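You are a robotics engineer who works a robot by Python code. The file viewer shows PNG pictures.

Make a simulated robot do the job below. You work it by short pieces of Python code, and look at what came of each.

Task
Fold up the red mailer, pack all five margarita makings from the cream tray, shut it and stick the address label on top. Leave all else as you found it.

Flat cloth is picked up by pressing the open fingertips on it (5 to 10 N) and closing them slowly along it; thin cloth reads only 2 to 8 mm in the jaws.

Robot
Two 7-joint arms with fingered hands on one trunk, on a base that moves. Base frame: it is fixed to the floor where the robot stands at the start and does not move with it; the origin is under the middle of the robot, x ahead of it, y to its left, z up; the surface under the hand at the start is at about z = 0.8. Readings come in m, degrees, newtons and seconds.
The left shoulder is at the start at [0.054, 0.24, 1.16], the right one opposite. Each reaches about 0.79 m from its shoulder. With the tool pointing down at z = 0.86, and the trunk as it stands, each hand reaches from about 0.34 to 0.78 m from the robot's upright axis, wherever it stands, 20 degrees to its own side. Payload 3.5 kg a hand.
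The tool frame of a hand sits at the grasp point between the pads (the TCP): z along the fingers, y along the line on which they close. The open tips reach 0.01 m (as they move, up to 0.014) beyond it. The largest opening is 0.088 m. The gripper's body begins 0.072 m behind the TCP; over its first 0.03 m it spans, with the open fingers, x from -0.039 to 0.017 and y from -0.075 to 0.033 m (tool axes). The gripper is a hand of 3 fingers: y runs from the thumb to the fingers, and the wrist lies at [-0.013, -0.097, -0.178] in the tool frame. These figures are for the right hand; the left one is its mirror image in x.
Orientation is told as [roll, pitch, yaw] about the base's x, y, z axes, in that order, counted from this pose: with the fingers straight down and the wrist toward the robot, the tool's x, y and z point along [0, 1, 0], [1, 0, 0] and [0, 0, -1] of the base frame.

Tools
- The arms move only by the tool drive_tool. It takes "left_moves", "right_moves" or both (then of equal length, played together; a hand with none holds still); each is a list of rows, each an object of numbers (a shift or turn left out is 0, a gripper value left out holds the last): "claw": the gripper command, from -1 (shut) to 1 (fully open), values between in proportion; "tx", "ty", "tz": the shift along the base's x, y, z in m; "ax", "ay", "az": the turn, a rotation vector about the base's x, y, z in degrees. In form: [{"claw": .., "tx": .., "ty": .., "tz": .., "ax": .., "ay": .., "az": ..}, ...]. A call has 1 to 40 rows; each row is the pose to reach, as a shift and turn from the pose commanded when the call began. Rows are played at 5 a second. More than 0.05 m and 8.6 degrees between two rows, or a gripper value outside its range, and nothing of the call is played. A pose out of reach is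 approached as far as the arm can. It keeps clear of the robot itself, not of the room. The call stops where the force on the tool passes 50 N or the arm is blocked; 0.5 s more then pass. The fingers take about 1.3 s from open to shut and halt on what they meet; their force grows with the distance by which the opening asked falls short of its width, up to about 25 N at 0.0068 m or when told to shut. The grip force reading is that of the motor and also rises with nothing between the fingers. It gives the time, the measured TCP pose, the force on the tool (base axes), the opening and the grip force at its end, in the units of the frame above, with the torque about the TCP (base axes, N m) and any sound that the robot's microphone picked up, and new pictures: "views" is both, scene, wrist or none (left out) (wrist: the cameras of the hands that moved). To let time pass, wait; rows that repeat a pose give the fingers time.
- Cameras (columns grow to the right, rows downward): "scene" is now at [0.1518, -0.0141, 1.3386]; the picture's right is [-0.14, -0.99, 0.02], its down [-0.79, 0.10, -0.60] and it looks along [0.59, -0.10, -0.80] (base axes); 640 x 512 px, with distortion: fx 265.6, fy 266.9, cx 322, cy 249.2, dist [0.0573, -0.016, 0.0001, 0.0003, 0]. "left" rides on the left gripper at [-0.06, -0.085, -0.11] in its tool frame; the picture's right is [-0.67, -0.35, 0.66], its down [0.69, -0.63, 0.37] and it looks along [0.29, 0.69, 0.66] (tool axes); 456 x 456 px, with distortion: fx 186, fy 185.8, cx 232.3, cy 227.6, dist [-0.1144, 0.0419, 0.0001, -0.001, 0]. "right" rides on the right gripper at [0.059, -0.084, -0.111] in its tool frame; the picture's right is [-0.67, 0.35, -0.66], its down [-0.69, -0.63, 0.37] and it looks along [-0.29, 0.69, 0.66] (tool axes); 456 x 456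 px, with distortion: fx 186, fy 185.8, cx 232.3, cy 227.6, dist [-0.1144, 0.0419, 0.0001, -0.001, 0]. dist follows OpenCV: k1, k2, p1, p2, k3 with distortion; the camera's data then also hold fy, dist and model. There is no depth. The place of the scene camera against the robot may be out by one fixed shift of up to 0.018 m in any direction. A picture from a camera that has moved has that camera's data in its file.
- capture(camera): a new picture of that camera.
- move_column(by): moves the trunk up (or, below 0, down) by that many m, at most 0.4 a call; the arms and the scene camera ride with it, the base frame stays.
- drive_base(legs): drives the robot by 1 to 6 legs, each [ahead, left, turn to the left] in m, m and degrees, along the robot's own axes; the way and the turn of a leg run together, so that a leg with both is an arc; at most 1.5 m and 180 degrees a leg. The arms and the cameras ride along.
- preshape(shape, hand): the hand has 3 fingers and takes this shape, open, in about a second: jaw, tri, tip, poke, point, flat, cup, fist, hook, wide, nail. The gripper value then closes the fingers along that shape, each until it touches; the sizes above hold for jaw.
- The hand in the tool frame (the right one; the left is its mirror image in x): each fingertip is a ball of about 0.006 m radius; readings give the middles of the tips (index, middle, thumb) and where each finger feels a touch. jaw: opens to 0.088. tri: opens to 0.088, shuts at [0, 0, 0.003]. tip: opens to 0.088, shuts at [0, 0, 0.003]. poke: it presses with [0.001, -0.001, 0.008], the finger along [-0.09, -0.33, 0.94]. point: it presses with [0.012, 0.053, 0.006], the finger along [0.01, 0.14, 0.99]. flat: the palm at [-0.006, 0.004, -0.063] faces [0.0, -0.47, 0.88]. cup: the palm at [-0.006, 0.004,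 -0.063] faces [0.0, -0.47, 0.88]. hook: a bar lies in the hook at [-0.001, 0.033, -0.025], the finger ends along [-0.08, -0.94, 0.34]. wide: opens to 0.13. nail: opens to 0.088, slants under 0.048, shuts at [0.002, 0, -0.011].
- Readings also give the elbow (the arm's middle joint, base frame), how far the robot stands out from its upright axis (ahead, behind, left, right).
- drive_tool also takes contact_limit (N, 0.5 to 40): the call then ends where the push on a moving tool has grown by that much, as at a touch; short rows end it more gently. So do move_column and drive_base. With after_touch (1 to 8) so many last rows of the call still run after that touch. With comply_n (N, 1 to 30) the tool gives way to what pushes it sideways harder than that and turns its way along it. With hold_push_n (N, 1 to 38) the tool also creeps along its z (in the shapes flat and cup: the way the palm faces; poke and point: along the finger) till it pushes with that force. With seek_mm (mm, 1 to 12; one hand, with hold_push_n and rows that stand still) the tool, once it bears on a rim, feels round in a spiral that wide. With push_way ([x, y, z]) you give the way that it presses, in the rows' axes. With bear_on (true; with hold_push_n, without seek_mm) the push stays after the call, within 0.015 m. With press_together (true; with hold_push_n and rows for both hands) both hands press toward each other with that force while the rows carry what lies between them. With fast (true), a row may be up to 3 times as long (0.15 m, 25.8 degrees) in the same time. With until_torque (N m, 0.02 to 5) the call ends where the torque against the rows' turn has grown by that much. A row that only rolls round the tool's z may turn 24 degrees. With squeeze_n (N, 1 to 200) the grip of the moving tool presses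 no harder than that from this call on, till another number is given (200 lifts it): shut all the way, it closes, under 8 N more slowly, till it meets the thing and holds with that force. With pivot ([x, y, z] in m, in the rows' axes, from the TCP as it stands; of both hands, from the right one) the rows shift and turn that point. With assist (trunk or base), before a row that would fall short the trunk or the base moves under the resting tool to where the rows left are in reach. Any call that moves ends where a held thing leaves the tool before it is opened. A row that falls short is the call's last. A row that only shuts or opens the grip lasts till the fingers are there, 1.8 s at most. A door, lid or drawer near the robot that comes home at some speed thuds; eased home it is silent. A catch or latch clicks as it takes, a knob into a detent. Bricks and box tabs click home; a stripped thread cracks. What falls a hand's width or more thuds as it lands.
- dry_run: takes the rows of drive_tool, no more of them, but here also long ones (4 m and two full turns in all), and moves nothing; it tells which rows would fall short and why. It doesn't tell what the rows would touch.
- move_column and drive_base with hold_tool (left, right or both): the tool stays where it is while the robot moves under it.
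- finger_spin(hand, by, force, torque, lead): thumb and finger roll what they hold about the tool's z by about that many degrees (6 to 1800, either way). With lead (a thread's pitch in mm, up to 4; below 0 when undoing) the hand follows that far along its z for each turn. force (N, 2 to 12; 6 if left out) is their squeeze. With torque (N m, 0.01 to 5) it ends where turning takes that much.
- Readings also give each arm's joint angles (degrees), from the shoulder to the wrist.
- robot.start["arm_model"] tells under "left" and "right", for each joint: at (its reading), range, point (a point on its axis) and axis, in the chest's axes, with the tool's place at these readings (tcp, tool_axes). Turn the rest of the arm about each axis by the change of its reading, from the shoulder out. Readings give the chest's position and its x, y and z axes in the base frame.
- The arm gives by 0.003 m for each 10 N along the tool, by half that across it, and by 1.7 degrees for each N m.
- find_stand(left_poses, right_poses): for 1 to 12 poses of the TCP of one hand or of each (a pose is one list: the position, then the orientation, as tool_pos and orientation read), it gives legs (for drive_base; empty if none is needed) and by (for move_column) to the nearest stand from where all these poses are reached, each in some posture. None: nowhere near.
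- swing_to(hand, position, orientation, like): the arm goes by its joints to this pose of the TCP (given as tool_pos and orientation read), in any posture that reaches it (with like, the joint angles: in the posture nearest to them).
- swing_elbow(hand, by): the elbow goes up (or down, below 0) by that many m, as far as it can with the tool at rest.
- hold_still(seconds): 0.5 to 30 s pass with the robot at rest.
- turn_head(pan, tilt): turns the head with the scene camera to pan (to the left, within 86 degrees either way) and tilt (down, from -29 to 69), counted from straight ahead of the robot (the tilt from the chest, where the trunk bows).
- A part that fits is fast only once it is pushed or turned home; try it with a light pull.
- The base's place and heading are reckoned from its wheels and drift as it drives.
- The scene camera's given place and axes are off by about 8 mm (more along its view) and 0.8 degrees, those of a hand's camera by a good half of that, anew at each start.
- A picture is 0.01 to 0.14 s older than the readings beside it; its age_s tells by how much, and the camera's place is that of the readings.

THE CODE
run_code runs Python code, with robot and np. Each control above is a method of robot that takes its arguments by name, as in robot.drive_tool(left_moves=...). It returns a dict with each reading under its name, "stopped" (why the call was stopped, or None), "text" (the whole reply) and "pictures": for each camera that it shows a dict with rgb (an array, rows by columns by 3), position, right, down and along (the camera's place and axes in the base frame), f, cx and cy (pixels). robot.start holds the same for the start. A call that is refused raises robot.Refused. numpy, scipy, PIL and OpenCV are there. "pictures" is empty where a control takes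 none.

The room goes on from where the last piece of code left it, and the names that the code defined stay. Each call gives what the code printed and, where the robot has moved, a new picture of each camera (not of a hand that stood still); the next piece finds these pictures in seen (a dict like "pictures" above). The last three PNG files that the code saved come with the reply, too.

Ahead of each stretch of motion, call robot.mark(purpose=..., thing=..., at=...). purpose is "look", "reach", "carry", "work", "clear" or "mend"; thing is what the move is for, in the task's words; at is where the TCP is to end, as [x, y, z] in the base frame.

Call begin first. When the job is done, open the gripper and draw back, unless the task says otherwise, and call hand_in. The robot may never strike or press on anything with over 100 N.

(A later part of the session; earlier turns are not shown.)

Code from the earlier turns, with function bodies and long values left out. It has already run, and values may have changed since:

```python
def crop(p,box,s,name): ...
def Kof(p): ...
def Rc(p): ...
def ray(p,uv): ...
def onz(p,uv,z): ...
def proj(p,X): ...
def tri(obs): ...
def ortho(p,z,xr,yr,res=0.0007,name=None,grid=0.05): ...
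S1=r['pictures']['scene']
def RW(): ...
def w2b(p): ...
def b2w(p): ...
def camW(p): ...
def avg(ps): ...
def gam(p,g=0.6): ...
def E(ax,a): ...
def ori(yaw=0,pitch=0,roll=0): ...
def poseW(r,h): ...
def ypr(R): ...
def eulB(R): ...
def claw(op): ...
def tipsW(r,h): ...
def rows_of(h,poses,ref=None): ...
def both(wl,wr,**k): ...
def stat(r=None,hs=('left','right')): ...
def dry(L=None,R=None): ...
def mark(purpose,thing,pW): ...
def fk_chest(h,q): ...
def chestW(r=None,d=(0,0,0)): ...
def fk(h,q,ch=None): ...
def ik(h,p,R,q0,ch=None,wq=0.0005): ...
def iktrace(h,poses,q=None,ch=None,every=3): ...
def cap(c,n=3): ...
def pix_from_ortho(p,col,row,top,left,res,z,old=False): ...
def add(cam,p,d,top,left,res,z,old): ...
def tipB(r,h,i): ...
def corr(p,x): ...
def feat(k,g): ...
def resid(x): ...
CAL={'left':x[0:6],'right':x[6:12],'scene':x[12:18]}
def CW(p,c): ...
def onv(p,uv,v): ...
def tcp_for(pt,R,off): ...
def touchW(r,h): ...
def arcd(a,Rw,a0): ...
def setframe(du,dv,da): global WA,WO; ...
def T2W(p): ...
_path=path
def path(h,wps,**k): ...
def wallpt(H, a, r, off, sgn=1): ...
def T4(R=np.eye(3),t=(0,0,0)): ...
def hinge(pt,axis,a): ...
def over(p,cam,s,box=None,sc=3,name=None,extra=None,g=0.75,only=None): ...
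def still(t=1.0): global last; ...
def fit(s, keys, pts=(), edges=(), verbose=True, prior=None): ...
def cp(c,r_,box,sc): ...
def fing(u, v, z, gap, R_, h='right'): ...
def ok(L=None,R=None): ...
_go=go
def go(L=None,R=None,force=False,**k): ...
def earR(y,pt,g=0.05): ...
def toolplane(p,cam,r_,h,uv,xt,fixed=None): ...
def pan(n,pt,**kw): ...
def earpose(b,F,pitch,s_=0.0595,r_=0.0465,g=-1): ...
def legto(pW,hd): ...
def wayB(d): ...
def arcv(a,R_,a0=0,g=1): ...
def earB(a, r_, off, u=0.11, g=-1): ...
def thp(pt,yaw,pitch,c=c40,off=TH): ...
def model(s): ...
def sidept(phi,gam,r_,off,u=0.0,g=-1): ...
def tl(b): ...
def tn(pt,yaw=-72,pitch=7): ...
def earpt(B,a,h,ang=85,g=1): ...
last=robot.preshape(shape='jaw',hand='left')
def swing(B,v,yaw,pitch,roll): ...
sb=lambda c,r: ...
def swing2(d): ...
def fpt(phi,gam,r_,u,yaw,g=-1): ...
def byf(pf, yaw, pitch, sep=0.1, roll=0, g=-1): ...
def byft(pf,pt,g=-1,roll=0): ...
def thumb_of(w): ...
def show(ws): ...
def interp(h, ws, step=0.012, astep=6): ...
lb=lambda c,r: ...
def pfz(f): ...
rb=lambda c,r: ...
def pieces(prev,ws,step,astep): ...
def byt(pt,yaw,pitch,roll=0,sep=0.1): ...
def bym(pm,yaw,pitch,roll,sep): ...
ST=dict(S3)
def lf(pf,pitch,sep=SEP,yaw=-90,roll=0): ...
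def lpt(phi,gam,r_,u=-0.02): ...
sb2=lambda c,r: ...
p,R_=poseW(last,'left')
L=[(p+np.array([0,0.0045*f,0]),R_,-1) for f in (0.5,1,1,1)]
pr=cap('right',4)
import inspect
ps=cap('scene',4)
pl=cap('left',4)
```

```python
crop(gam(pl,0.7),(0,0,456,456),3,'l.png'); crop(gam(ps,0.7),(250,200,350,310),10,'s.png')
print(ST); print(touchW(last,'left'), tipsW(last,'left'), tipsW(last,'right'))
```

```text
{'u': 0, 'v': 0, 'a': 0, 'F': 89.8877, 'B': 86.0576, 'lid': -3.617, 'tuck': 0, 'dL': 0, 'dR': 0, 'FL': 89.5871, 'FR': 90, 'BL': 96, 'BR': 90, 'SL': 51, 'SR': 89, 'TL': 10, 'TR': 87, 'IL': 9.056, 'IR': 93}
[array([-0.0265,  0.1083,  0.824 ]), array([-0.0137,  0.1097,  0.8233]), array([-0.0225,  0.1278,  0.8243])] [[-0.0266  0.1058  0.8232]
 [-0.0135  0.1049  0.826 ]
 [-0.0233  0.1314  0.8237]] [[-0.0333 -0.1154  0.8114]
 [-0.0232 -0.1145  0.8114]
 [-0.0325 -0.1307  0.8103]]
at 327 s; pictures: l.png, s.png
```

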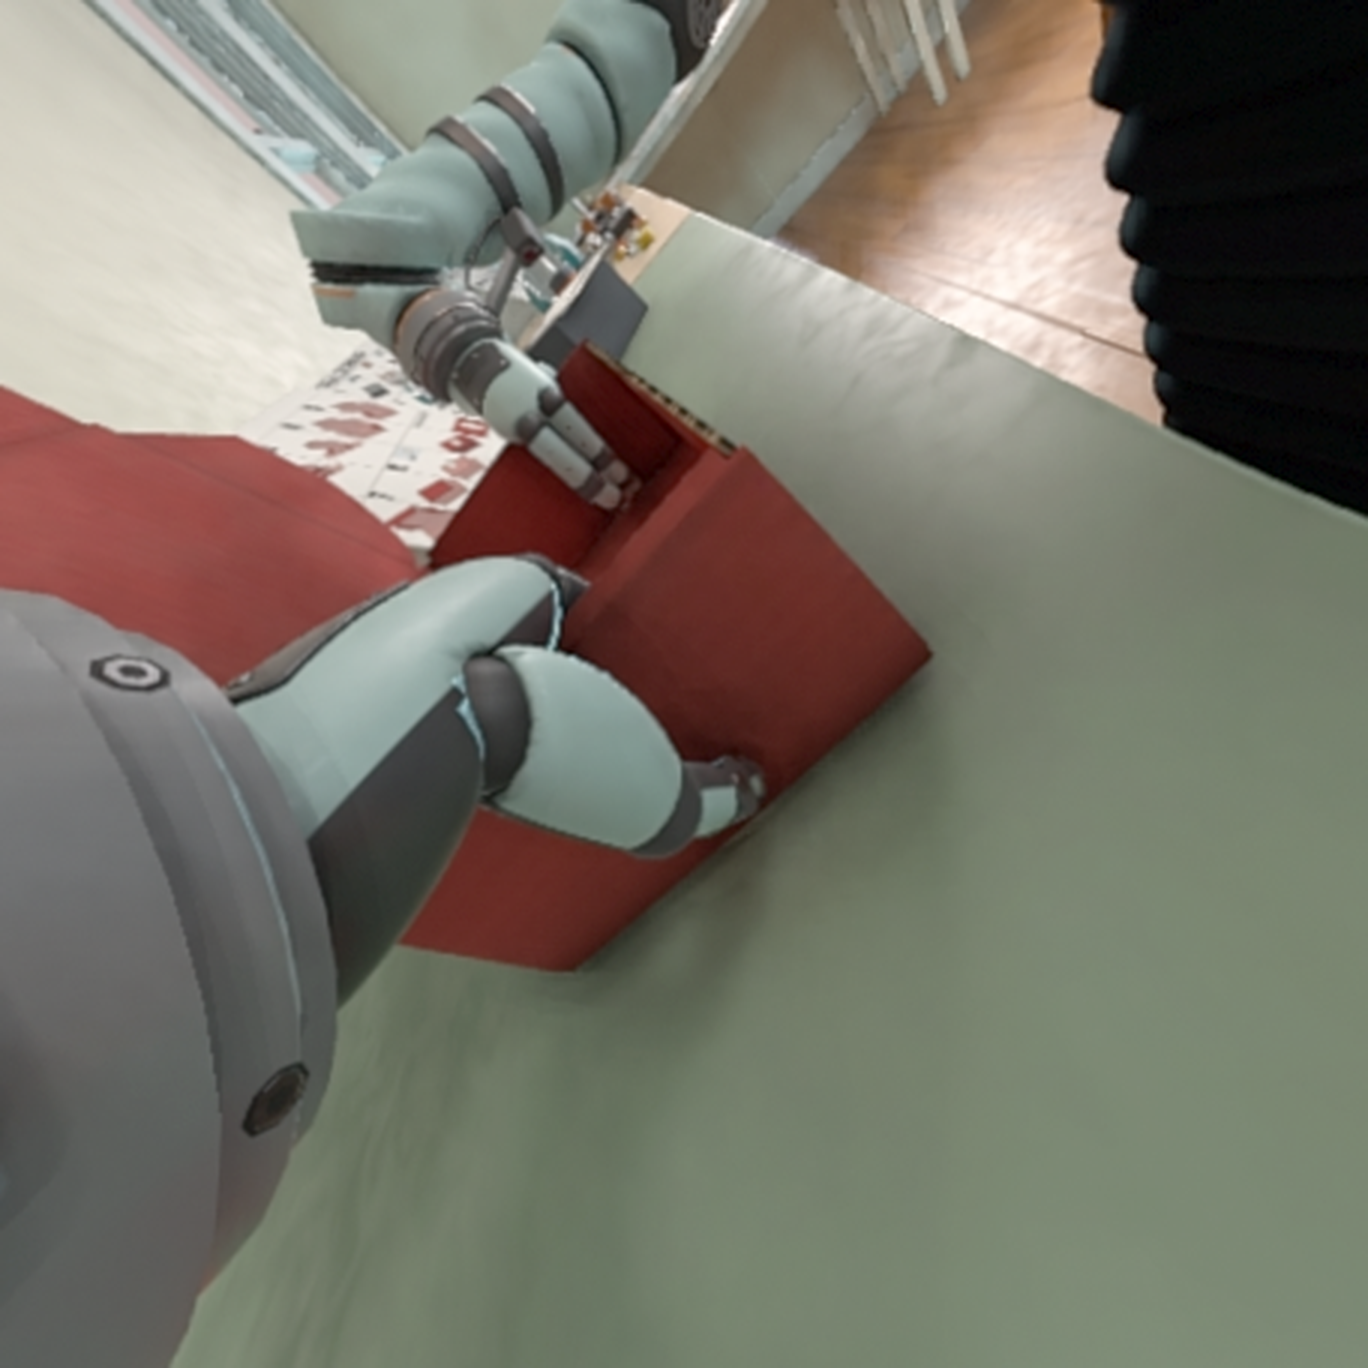

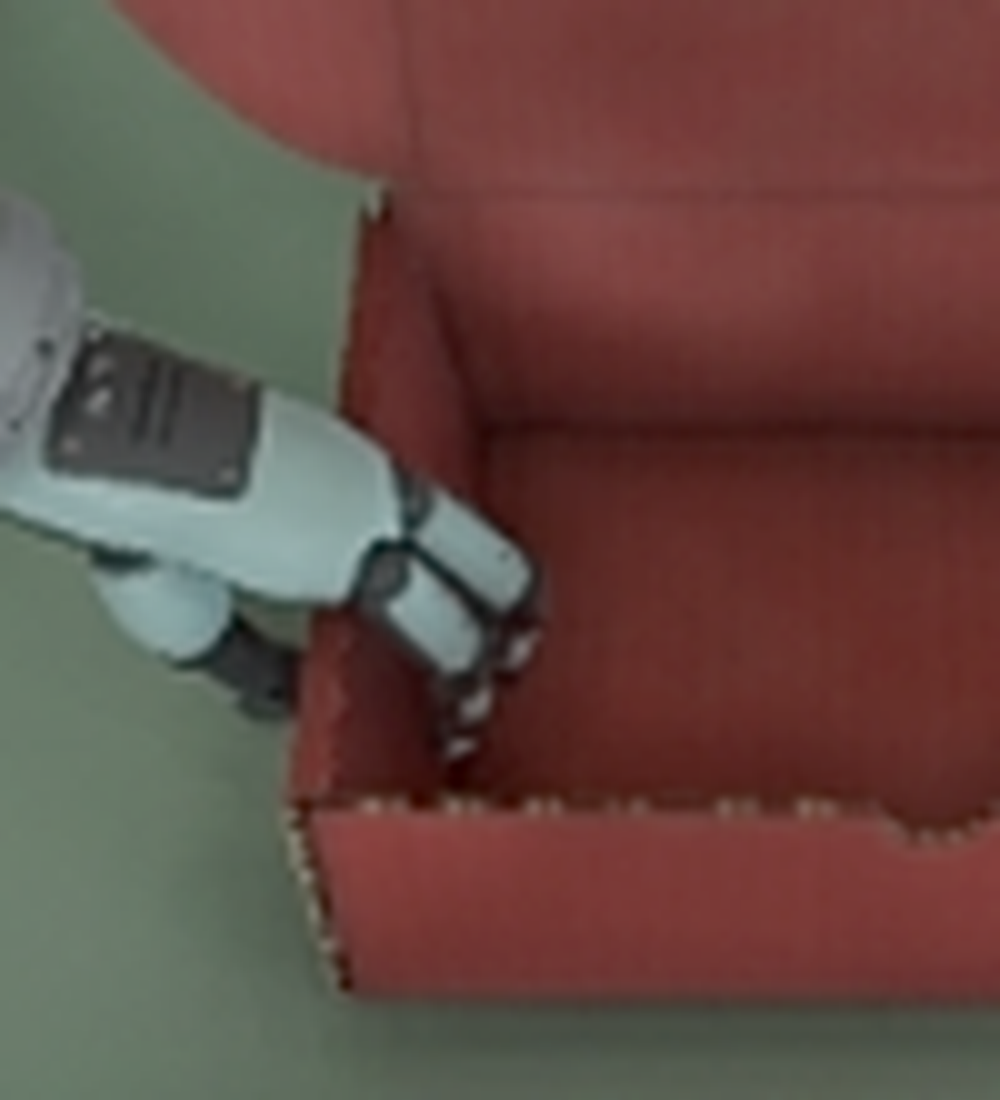

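```python
p,R=poseW(last,'left')
tgt=p+np.array([0,0.006,0])
mark('work','left inner wall of the red mailer',tgt)
rows=[(p+np.array([0,0.0015*i,0]),R) for i in (1,2,3,4)]
rows+= [rows[-1]]*2
go(L=rows); stat(hs=('right',))
print(touchW(last,'left'), tipsW(last,'left'), last['left_fingertips'])
```

```text
t 328.0 stopped: None
  left W [-0.0219  0.1328  0.8242] ypr [-89.7   5.7  -0.2] F [ 0.7  2.4 -0.2] gap 0.0159 grip 24.2
  > left_mean force: [0.35, 2.55, -0.35]
  > left_touch: [[-0.0047, 0.019, 0.0032], [0.0091, 0.0193, 0.0021], [0.0, 0.006, 0.0008]]
  > right_mean force: [-0.93, -3.36, 26.6]
  > right_still pressing with: 28
  > right_touch: [[0.0006, 0.0042, 0.0004], [-0.0092, 0.0044, 0.0013], [-0.0007, -0.0065, 0.0016]]
  > left joints allow a turn about the tool's z of: [210.0, -140.0]
t 328.0 stopped: None
  right W [-0.0322 -0.1224  0.8117] ypr [89.4  1.9 -0.6] F [-1.6 -3.9 27. ] gap 0.0105 grip 24.3
  > left_mean force: [0.35, 2.55, -0.35]
  > left_touch: [[-0.0047, 0.019, 0.0032], [0.0091, 0.0193, 0.0021], [0.0, 0.006, 0.0008]]
  > right_mean force: [-0.93, -3.36, 26.6]
  > right_still pressing with: 28
  > right_touch: [[0.0006, 0.0042, 0.0004], [-0.0092, 0.0044, 0.0013], [-0.0007, -0.0065, 0.0016]]
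  > left joints allow a turn about the tool's z of: [210.0, -140.0]
[array([-0.0265,  0.1136,  0.8229]), array([-0.0127,  0.1135,  0.824 ]), array([-0.0218,  0.1268,  0.824 ])] [[-0.0266  0.1105  0.8233]
 [-0.0126  0.1095  0.8247]
 [-0.022   0.1306  0.8234]] [[-0.0048, 0.0221, 0.0031], [0.0091, 0.0233, 0.0018], [-0.0001, 0.0022, 0.001]]
at 328 s; pictures: scene, left
```

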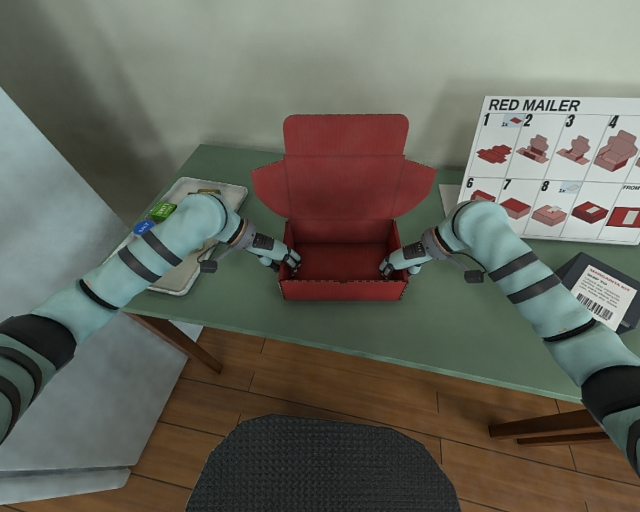

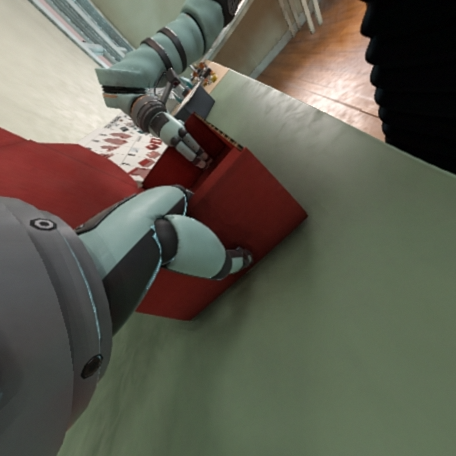

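```python
p,R=poseW(last,'left')
print('cmd offset guess',p)
tgt=p+np.array([0,0.004,0])
mark('work','left inner wall of the red mailer',tgt)
rows=[(p+np.array([0,0.0013*i,0]),R) for i in (1,2,3)]
rows+= [rows[-1]]*2
go(L=rows)
print(touchW(last,'left'), tipsW(last,'left'), last['left_fingertips'])
```

```text
cmd offset guess [-0.0219  0.1328  0.8242]
t 329.1 stopped: None
  left W [-0.0219  0.1344  0.8245] ypr [-89.7   5.   -0.1] F [-1.5 -3.2  0. ] gap 0.0123 grip 24.1
  > left_mean force: [-1.61, -2.29, 0.17]
  > left_touch: [[-0.0049, 0.0159, 0.0021], [0.0095, 0.0154, 0.0015], [-0.0014, 0.0073, 0.001]]
  > right_mean force: [-0.69, -1.41, 26.29]
  > right_still pressing with: 28
  > right_touch: [[0.0009, 0.0048, 0.0014], [-0.0092, 0.0043, 0.0005], [0.0, -0.0063, 0.0009]]
  > left joints allow a turn about the tool's z of: [210.0, -140.0]
[array([-0.0267,  0.1184,  0.8238]), array([-0.0123,  0.119 ,  0.8243]), array([-0.0233,  0.1271,  0.8241])] [[-0.0272  0.1142  0.8243]
 [-0.0128  0.1137  0.8243]
 [-0.0235  0.1306  0.8236]] [[-0.0054, 0.0201, 0.002], [0.009, 0.0207, 0.002], [-0.0016, 0.0037, 0.0012]]
at 329 s; pictures: scene, left
```

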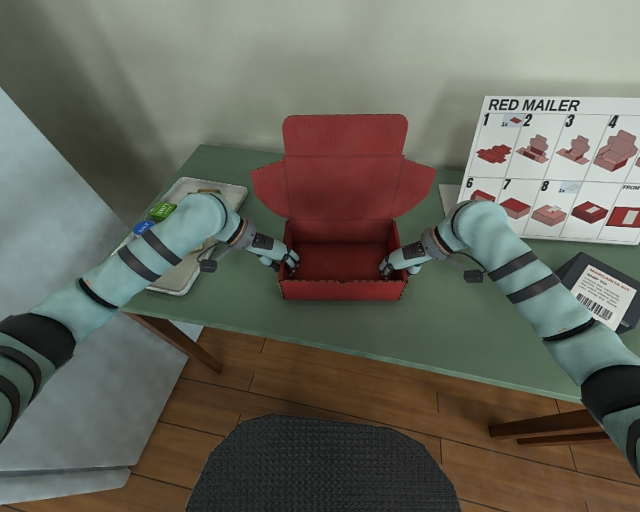

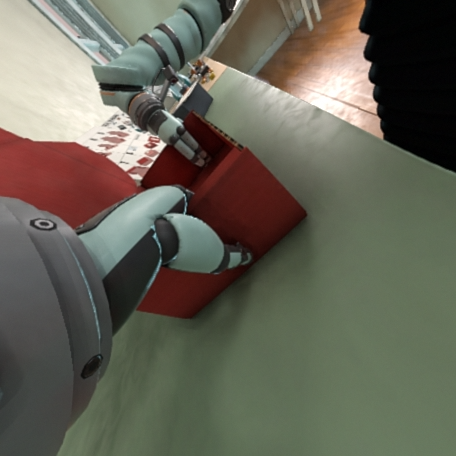

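```python
p,R=poseW(last,'left')
mark('work','left inner wall of the red mailer',p+np.array([0,0,-0.006]))
rows=[(p,R)]*6
go(L=rows,hold_push_n=24,push_way=wayB([0,0,-1]),bear_on=True)
print(touchW(last,'left'), tipsW(last,'left'))
```

```text
t 330.5 stopped: None
  left W [-0.0212  0.1341  0.8222] ypr [-89.7   5.4   0.1] F [-2.5  1.7 24.1] gap 0.0126 grip 24.3
  > left_mean force: [-0.8, 0.47, 17.8]
  > left_still pressing with: 24
  > left_touch: [[-0.0078, 0.0222, -0.0581], [0.0095, 0.0157, 0.0009], [-0.0003, 0.0069, 0.0009]]
  > right_mean force: [2.2, -0.71, 26.92]
  > right_still pressing with: 28
  > right_touch: [[0.001, 0.0032, 0.0013], [-0.0101, 0.0037, 0.0015], [0.0002, -0.0056, 0.0011]]
  > left joints allow a turn about the tool's z of: [210.0, -140.0]
[array([-0.029 ,  0.1174,  0.8821]), array([-0.0116,  0.1185,  0.8228]), array([-0.0215,  0.1272,  0.822 ])] [[-0.0255  0.1152  0.8219]
 [-0.0116  0.114   0.8224]
 [-0.0213  0.1298  0.8218]]
at 331 s; pictures: scene
```

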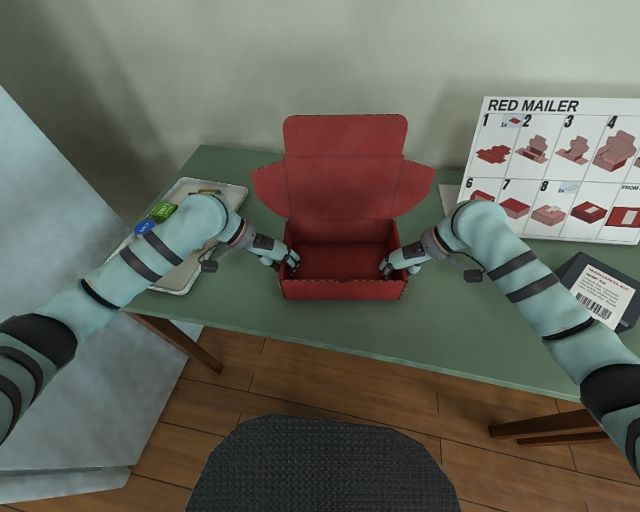

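```python
ps=cap('scene',4); pl=cap('left',4); pr=cap('right',4)
ST.update(SL=90,TL=90,IL=90,BL=90,FL=90,SR=90,TR=90,IR=90)
over(pl,'left',ST,box=(100,80,340,340),sc=5,name='l.png',only=['SL','TL','IL','F','B','base'] if 'SL' in model(ST) else None,g=0.6)
crop(gam(pr,0.5),(130,60,370,330),5,'r.png'); crop(gam(ps,0.7),(260,200,420,310),8,'s.png')
print(model(ST).keys())
```

```text
dict_keys(['base', 'F', 'B', 'lid', 'tuck', 'dL', 'FL', 'BL', 'SL', 'TL', 'IL', 'slotLa', 'slotLb', 'dR', 'FR', 'BR', 'SR', 'TR', 'IR', 'slotRa', 'slotRb'])
at 331 s; pictures: l.png, r.png, s.png
```

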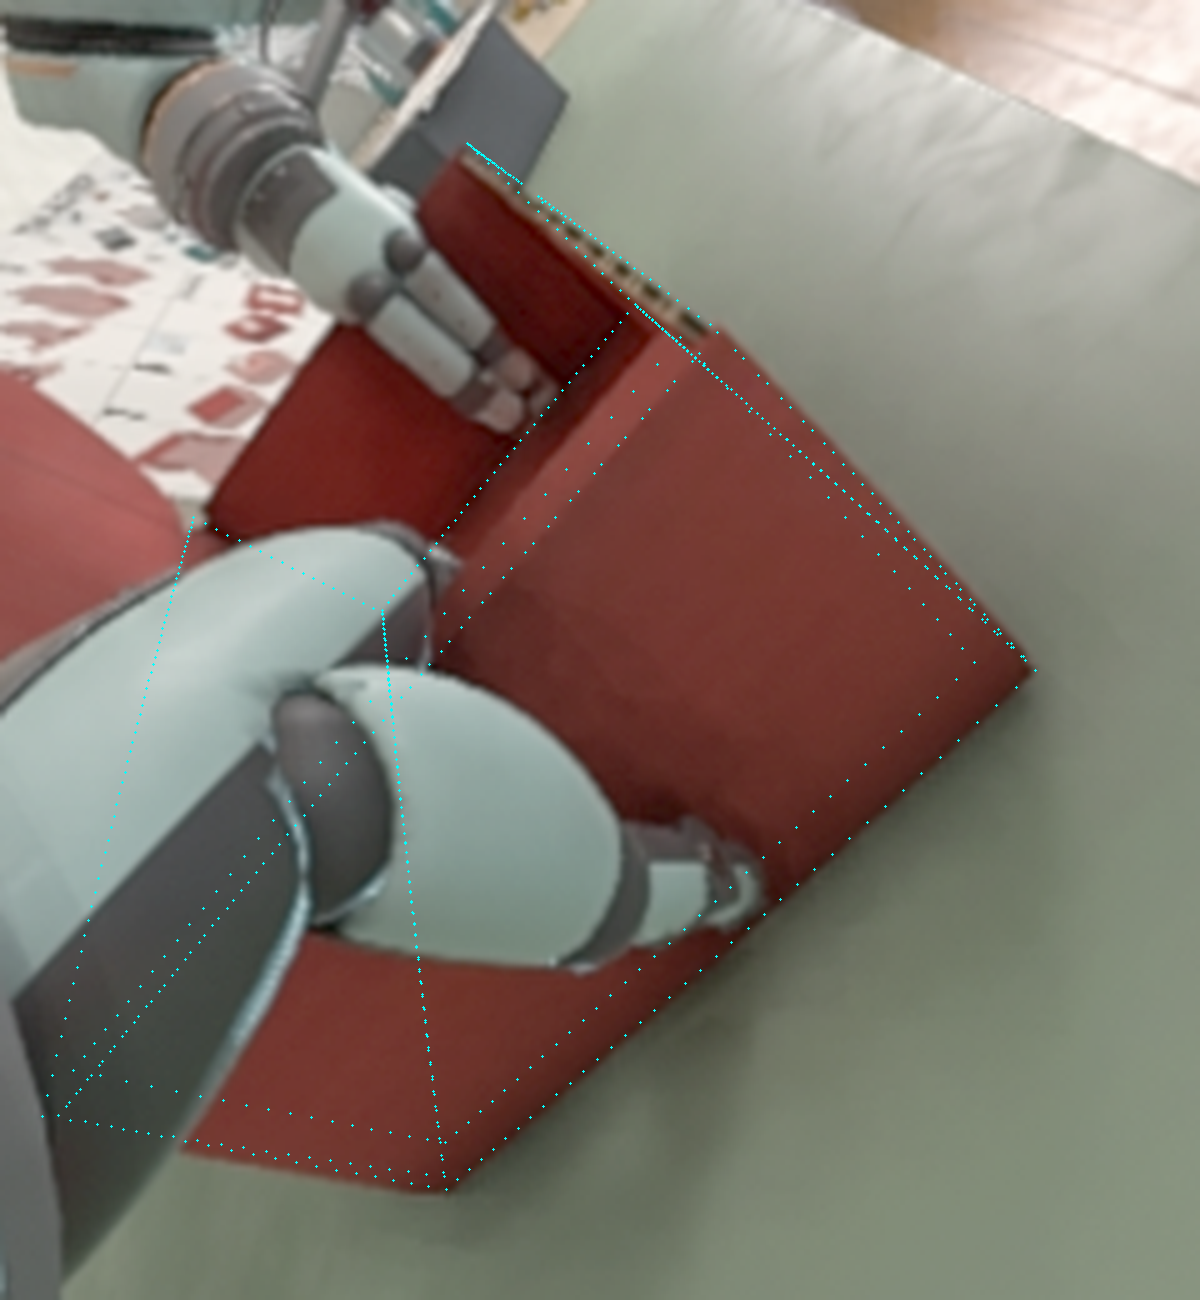

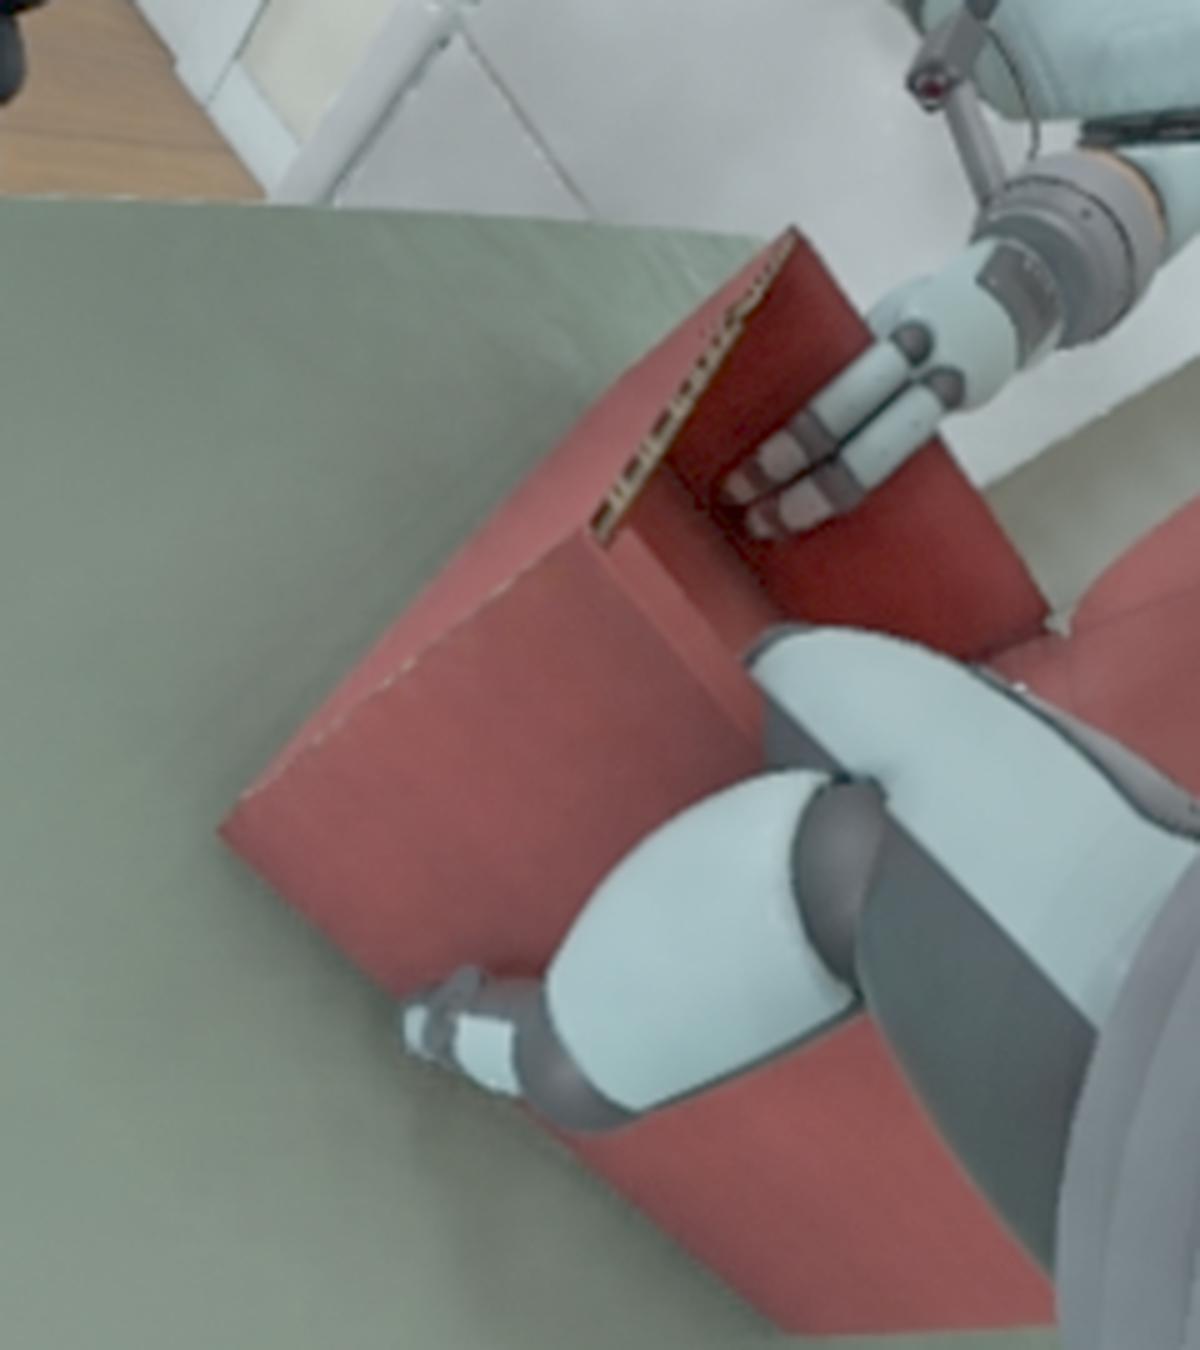

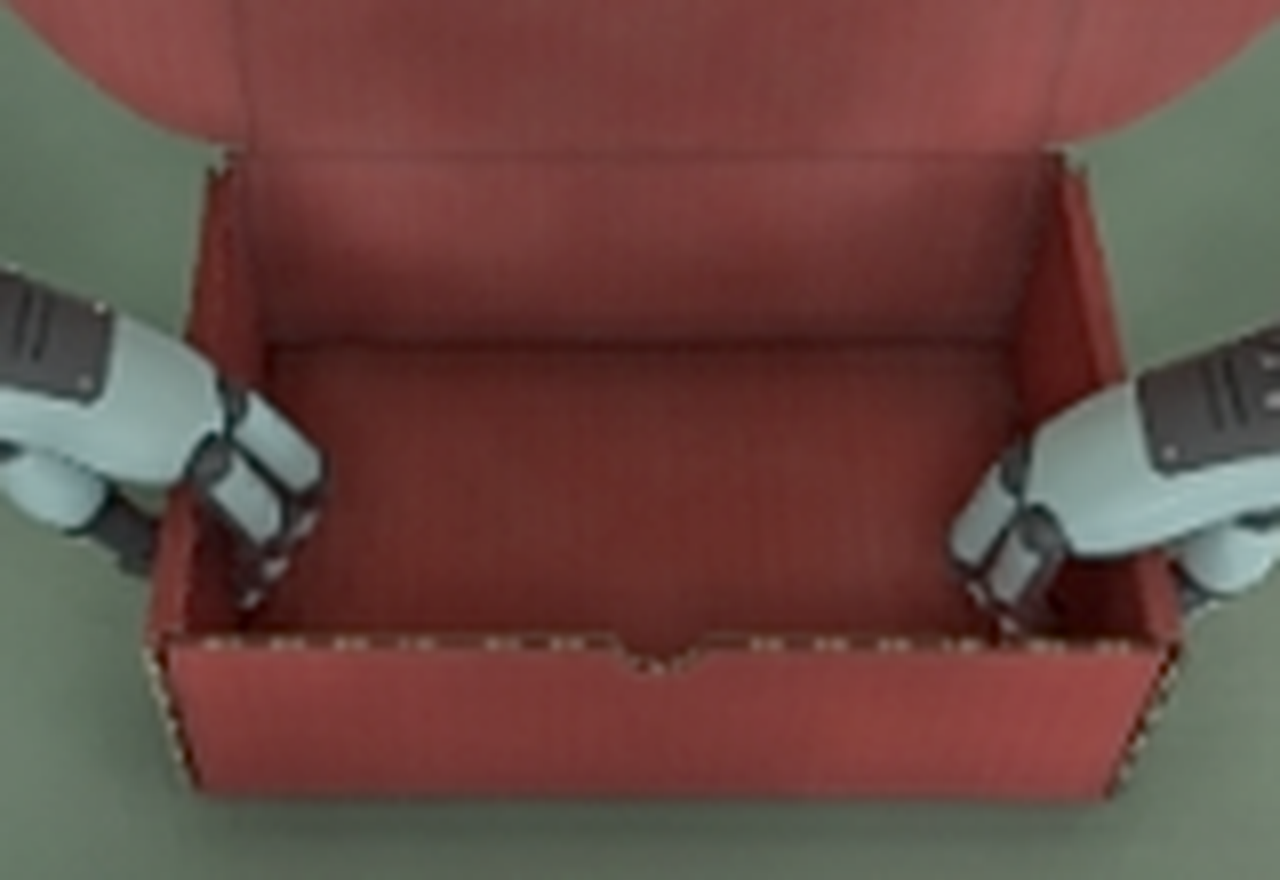

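```python
p,R=poseW(last,'left')
mark('work','left inner wall of the red mailer',p+np.array([0,0,-0.004]))
rows=[(p,R)]*6
go(L=rows,hold_push_n=34,push_way=wayB([0,0,-1]),bear_on=True,squeeze_n=10)
print(touchW(last,'left'), tipsW(last,'left'))
```

```text
t 332.0 stopped: None
  left W [-0.0218  0.1316  0.8183] ypr [-89.5   6.    0.2] F [ 1.1 -0.3 33.4] gap 0.0132 grip 11.2
  > left_mean force: [-1.29, 0.02, 29.93]
  > left_still pressing with: 34
  > left_touch: [[-0.0086, 0.0209, -0.0605], -, [0.0007, 0.0054, 0.0027]]
  > right_mean force: [4.56, 0.22, 26.99]
  > right_still pressing with: 28
  > right_touch: [[0.0011, 0.004, 0.0004], [-0.0096, 0.0044, 0.0009], [-0.0005, -0.0059, 0.0013]]
  > left joints allow a turn about the tool's z of: [210.0, -140.0]
  > heard: click, click
[array([-0.0305,  0.1171,  0.8806]), None, array([-0.0211,  0.126 ,  0.8162])] [[-0.0266  0.1126  0.8185]
 [-0.0128  0.1082  0.8178]
 [-0.0218  0.1304  0.8162]]
at 332 s; pictures: scene, left
```

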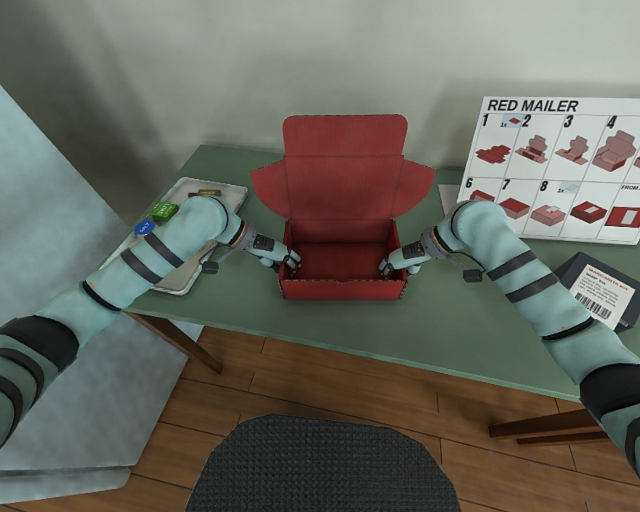

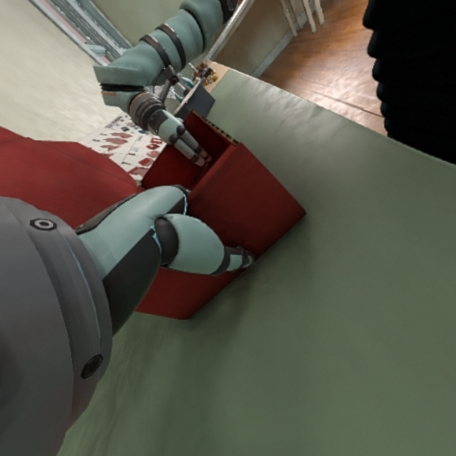

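```python
L_=[]
for k,v in list(globals().items()):
    if isinstance(v,dict) and 'rgb' in v and 'position' in v:
        L_.append((k,v['rgb'].shape[:2],np.round(v['position'],3),np.round(v['along'],2)))
    elif isinstance(v,dict) and 'pictures' in v and isinstance(v['pictures'],dict):
        for c,q in v['pictures'].items(): L_.append((k+'.'+c,q['rgb'].shape[:2],np.round(q['position'],3),np.round(q['along'],2)))
for c,q in robot.start['pictures'].items(): L_.append(('start.'+c,q['rgb'].shape[:2],np.round(q['position'],3),np.round(q['along'],2)))
for x in L_: print(x)
print(CAL)
```

```text
('v', (456, 456), array([0.363, 0.422, 1.207]), array([ 0.69,  0.29, -0.66]))
('S1', (512, 640), array([0.17 , 0.175, 1.339]), array([ 0.57, -0.18, -0.8 ]))
('ps', (512, 640), array([0.205, 0.176, 1.34 ]), array([ 0.6 ,  0.05, -0.8 ]))
('pl', (456, 456), array([0.457, 0.375, 0.923]), array([ 0.32, -0.74, -0.59]))
('pl2', (456, 456), array([-0.048,  0.143,  0.949]), array([ 0.35, -0.66, -0.66]))
('pr', (456, 456), array([ 0.46 , -0.061,  0.919]), array([ 0.27,  0.72, -0.64]))
('start.scene', (512, 640), array([ 0.152, -0.014,  1.339]), array([ 0.59, -0.1 , -0.8 ]))
('start.right', (456, 456), array([ 0.302, -0.229,  1.142]), array([ 0.69, -0.29, -0.66]))
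('start.left', (456, 456), array([0.363, 0.422, 1.207]), array([ 0.69,  0.29, -0.66]))
{'left': array([-0.006 ,  0.0037,  0.0008,  0.0007,  0.0008, -0.0025]), 'right': array([ 0.0038,  0.0052, -0.0066,  0.0003, -0.0012, -0.0012]), 'scene': array([ 0.008 ,  0.0069,  0.0011, -0.0004,  0.0032,  0.0052])}
at 332 s; pictures: none, as the robot has not moved
```

```python
P0=robot.start['pictures']
crop(gam(P0['scene'],0.8),(0,100,200,300),6,'a.png'); crop(gam(S1,0.8),(0,140,220,360),6,'b.png'); crop(gam(P0['left'],0.8),(0,0,456,456),3,'c.png')
```

```text
at 332 s; pictures: a.png, b.png, c.png
```

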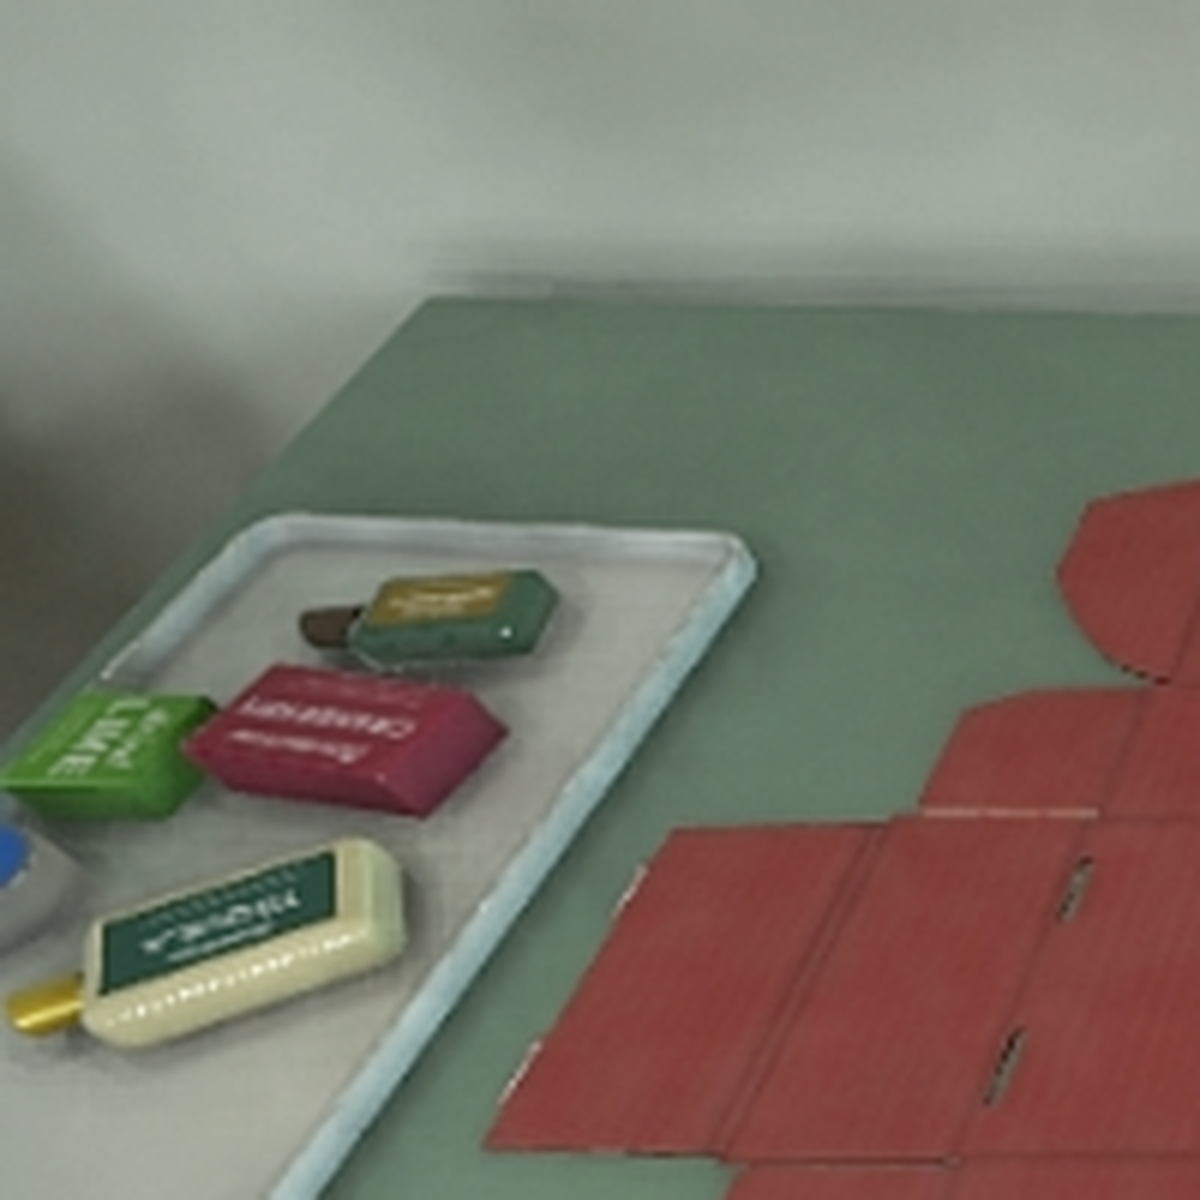

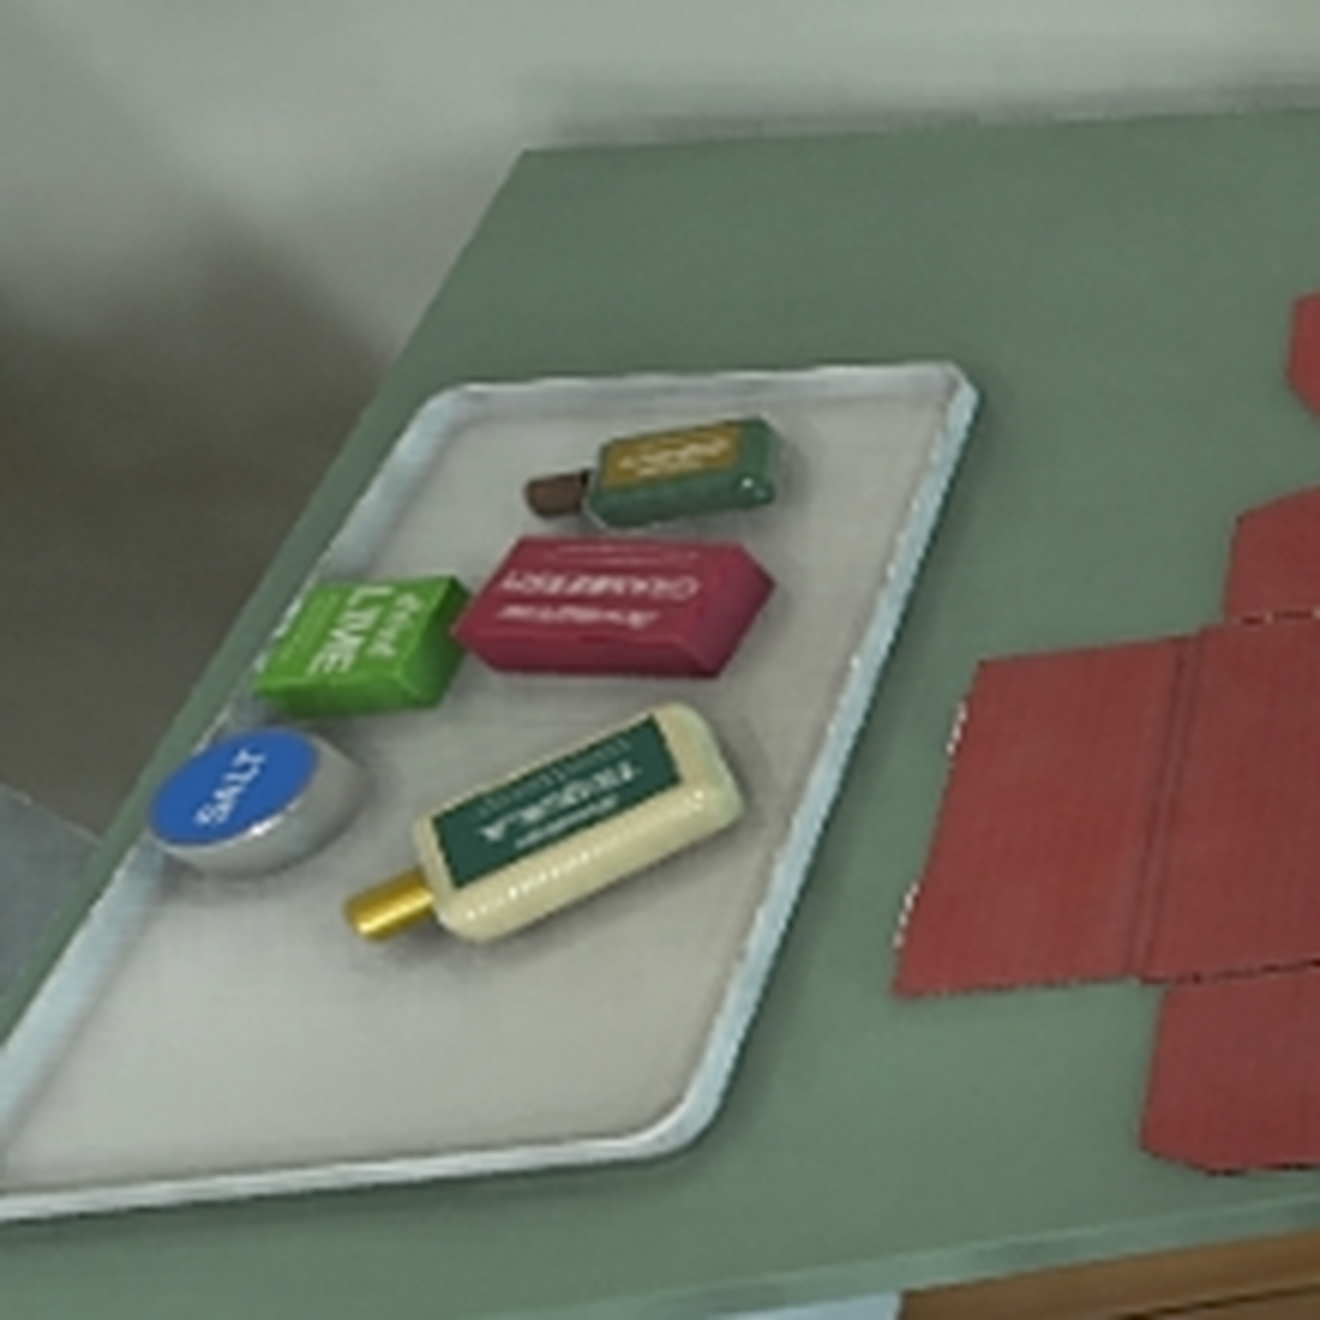

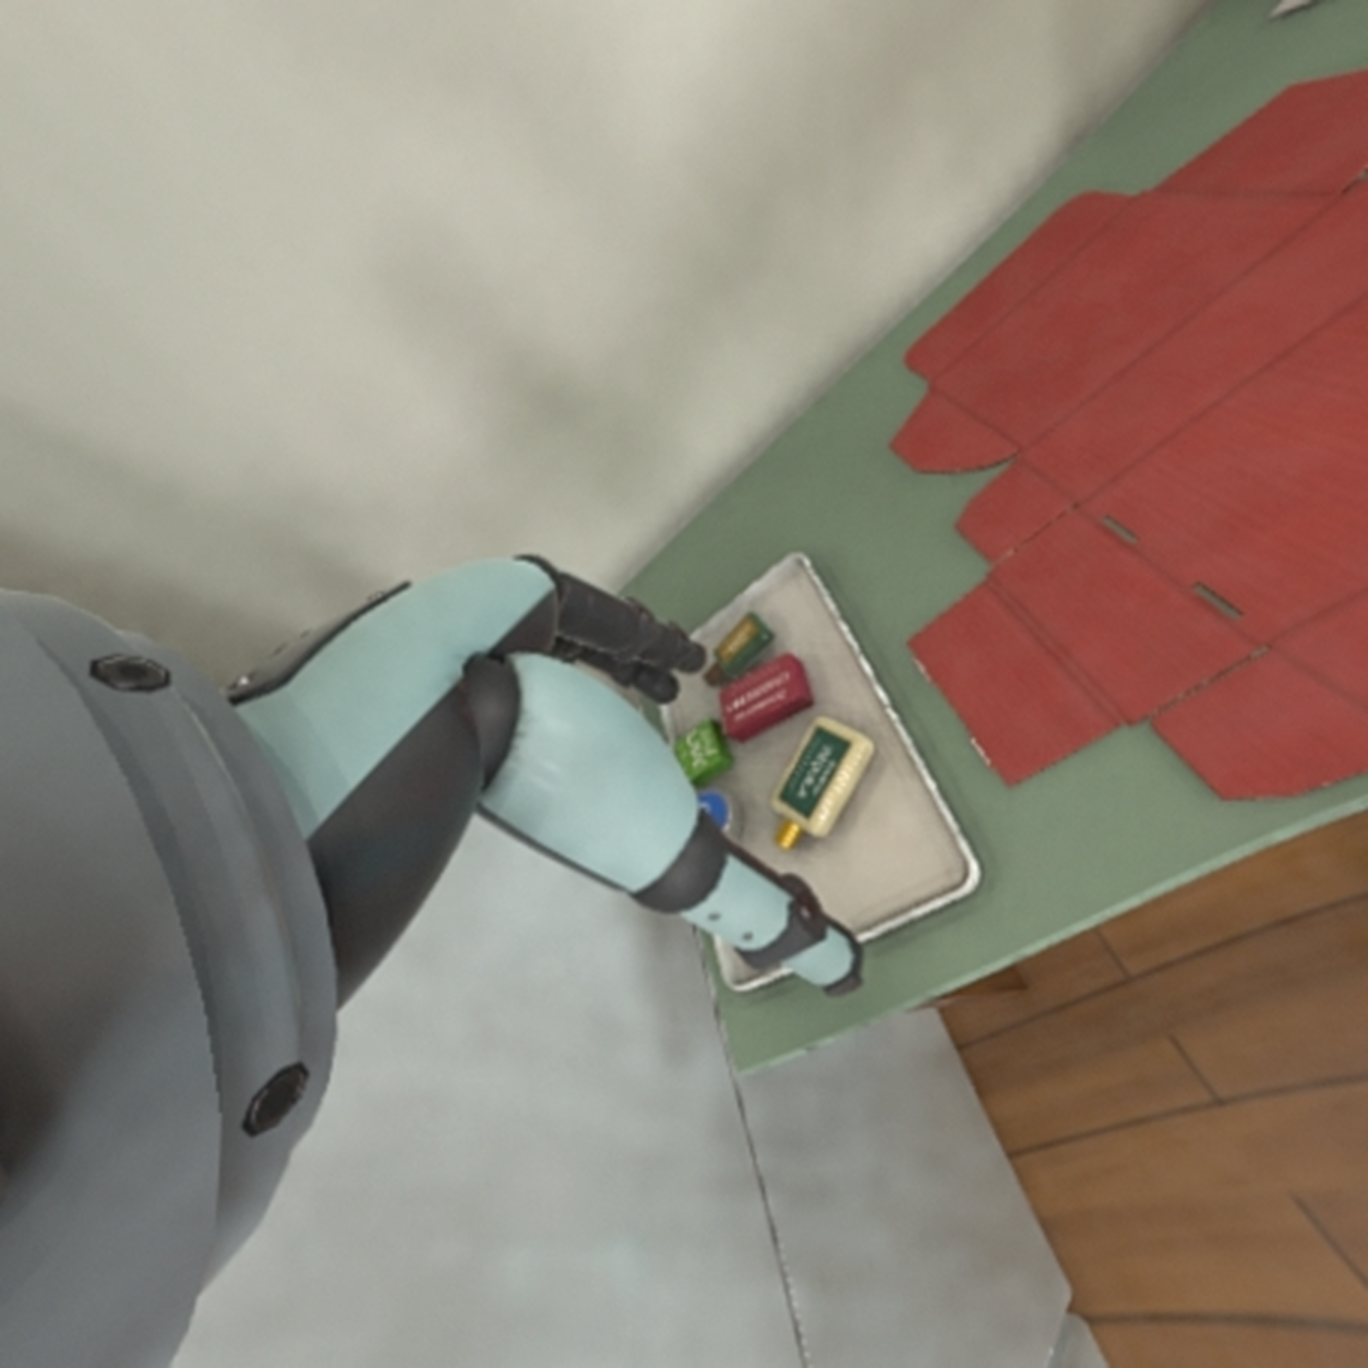

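```python
crop(gam(P0['left'],0.8),(210,190,310,300),12,'c.png'); crop(gam(ps,0.8),(90,160,260,310),7,'d.png')
```

```text
at 332 s; pictures: c.png, d.png
```

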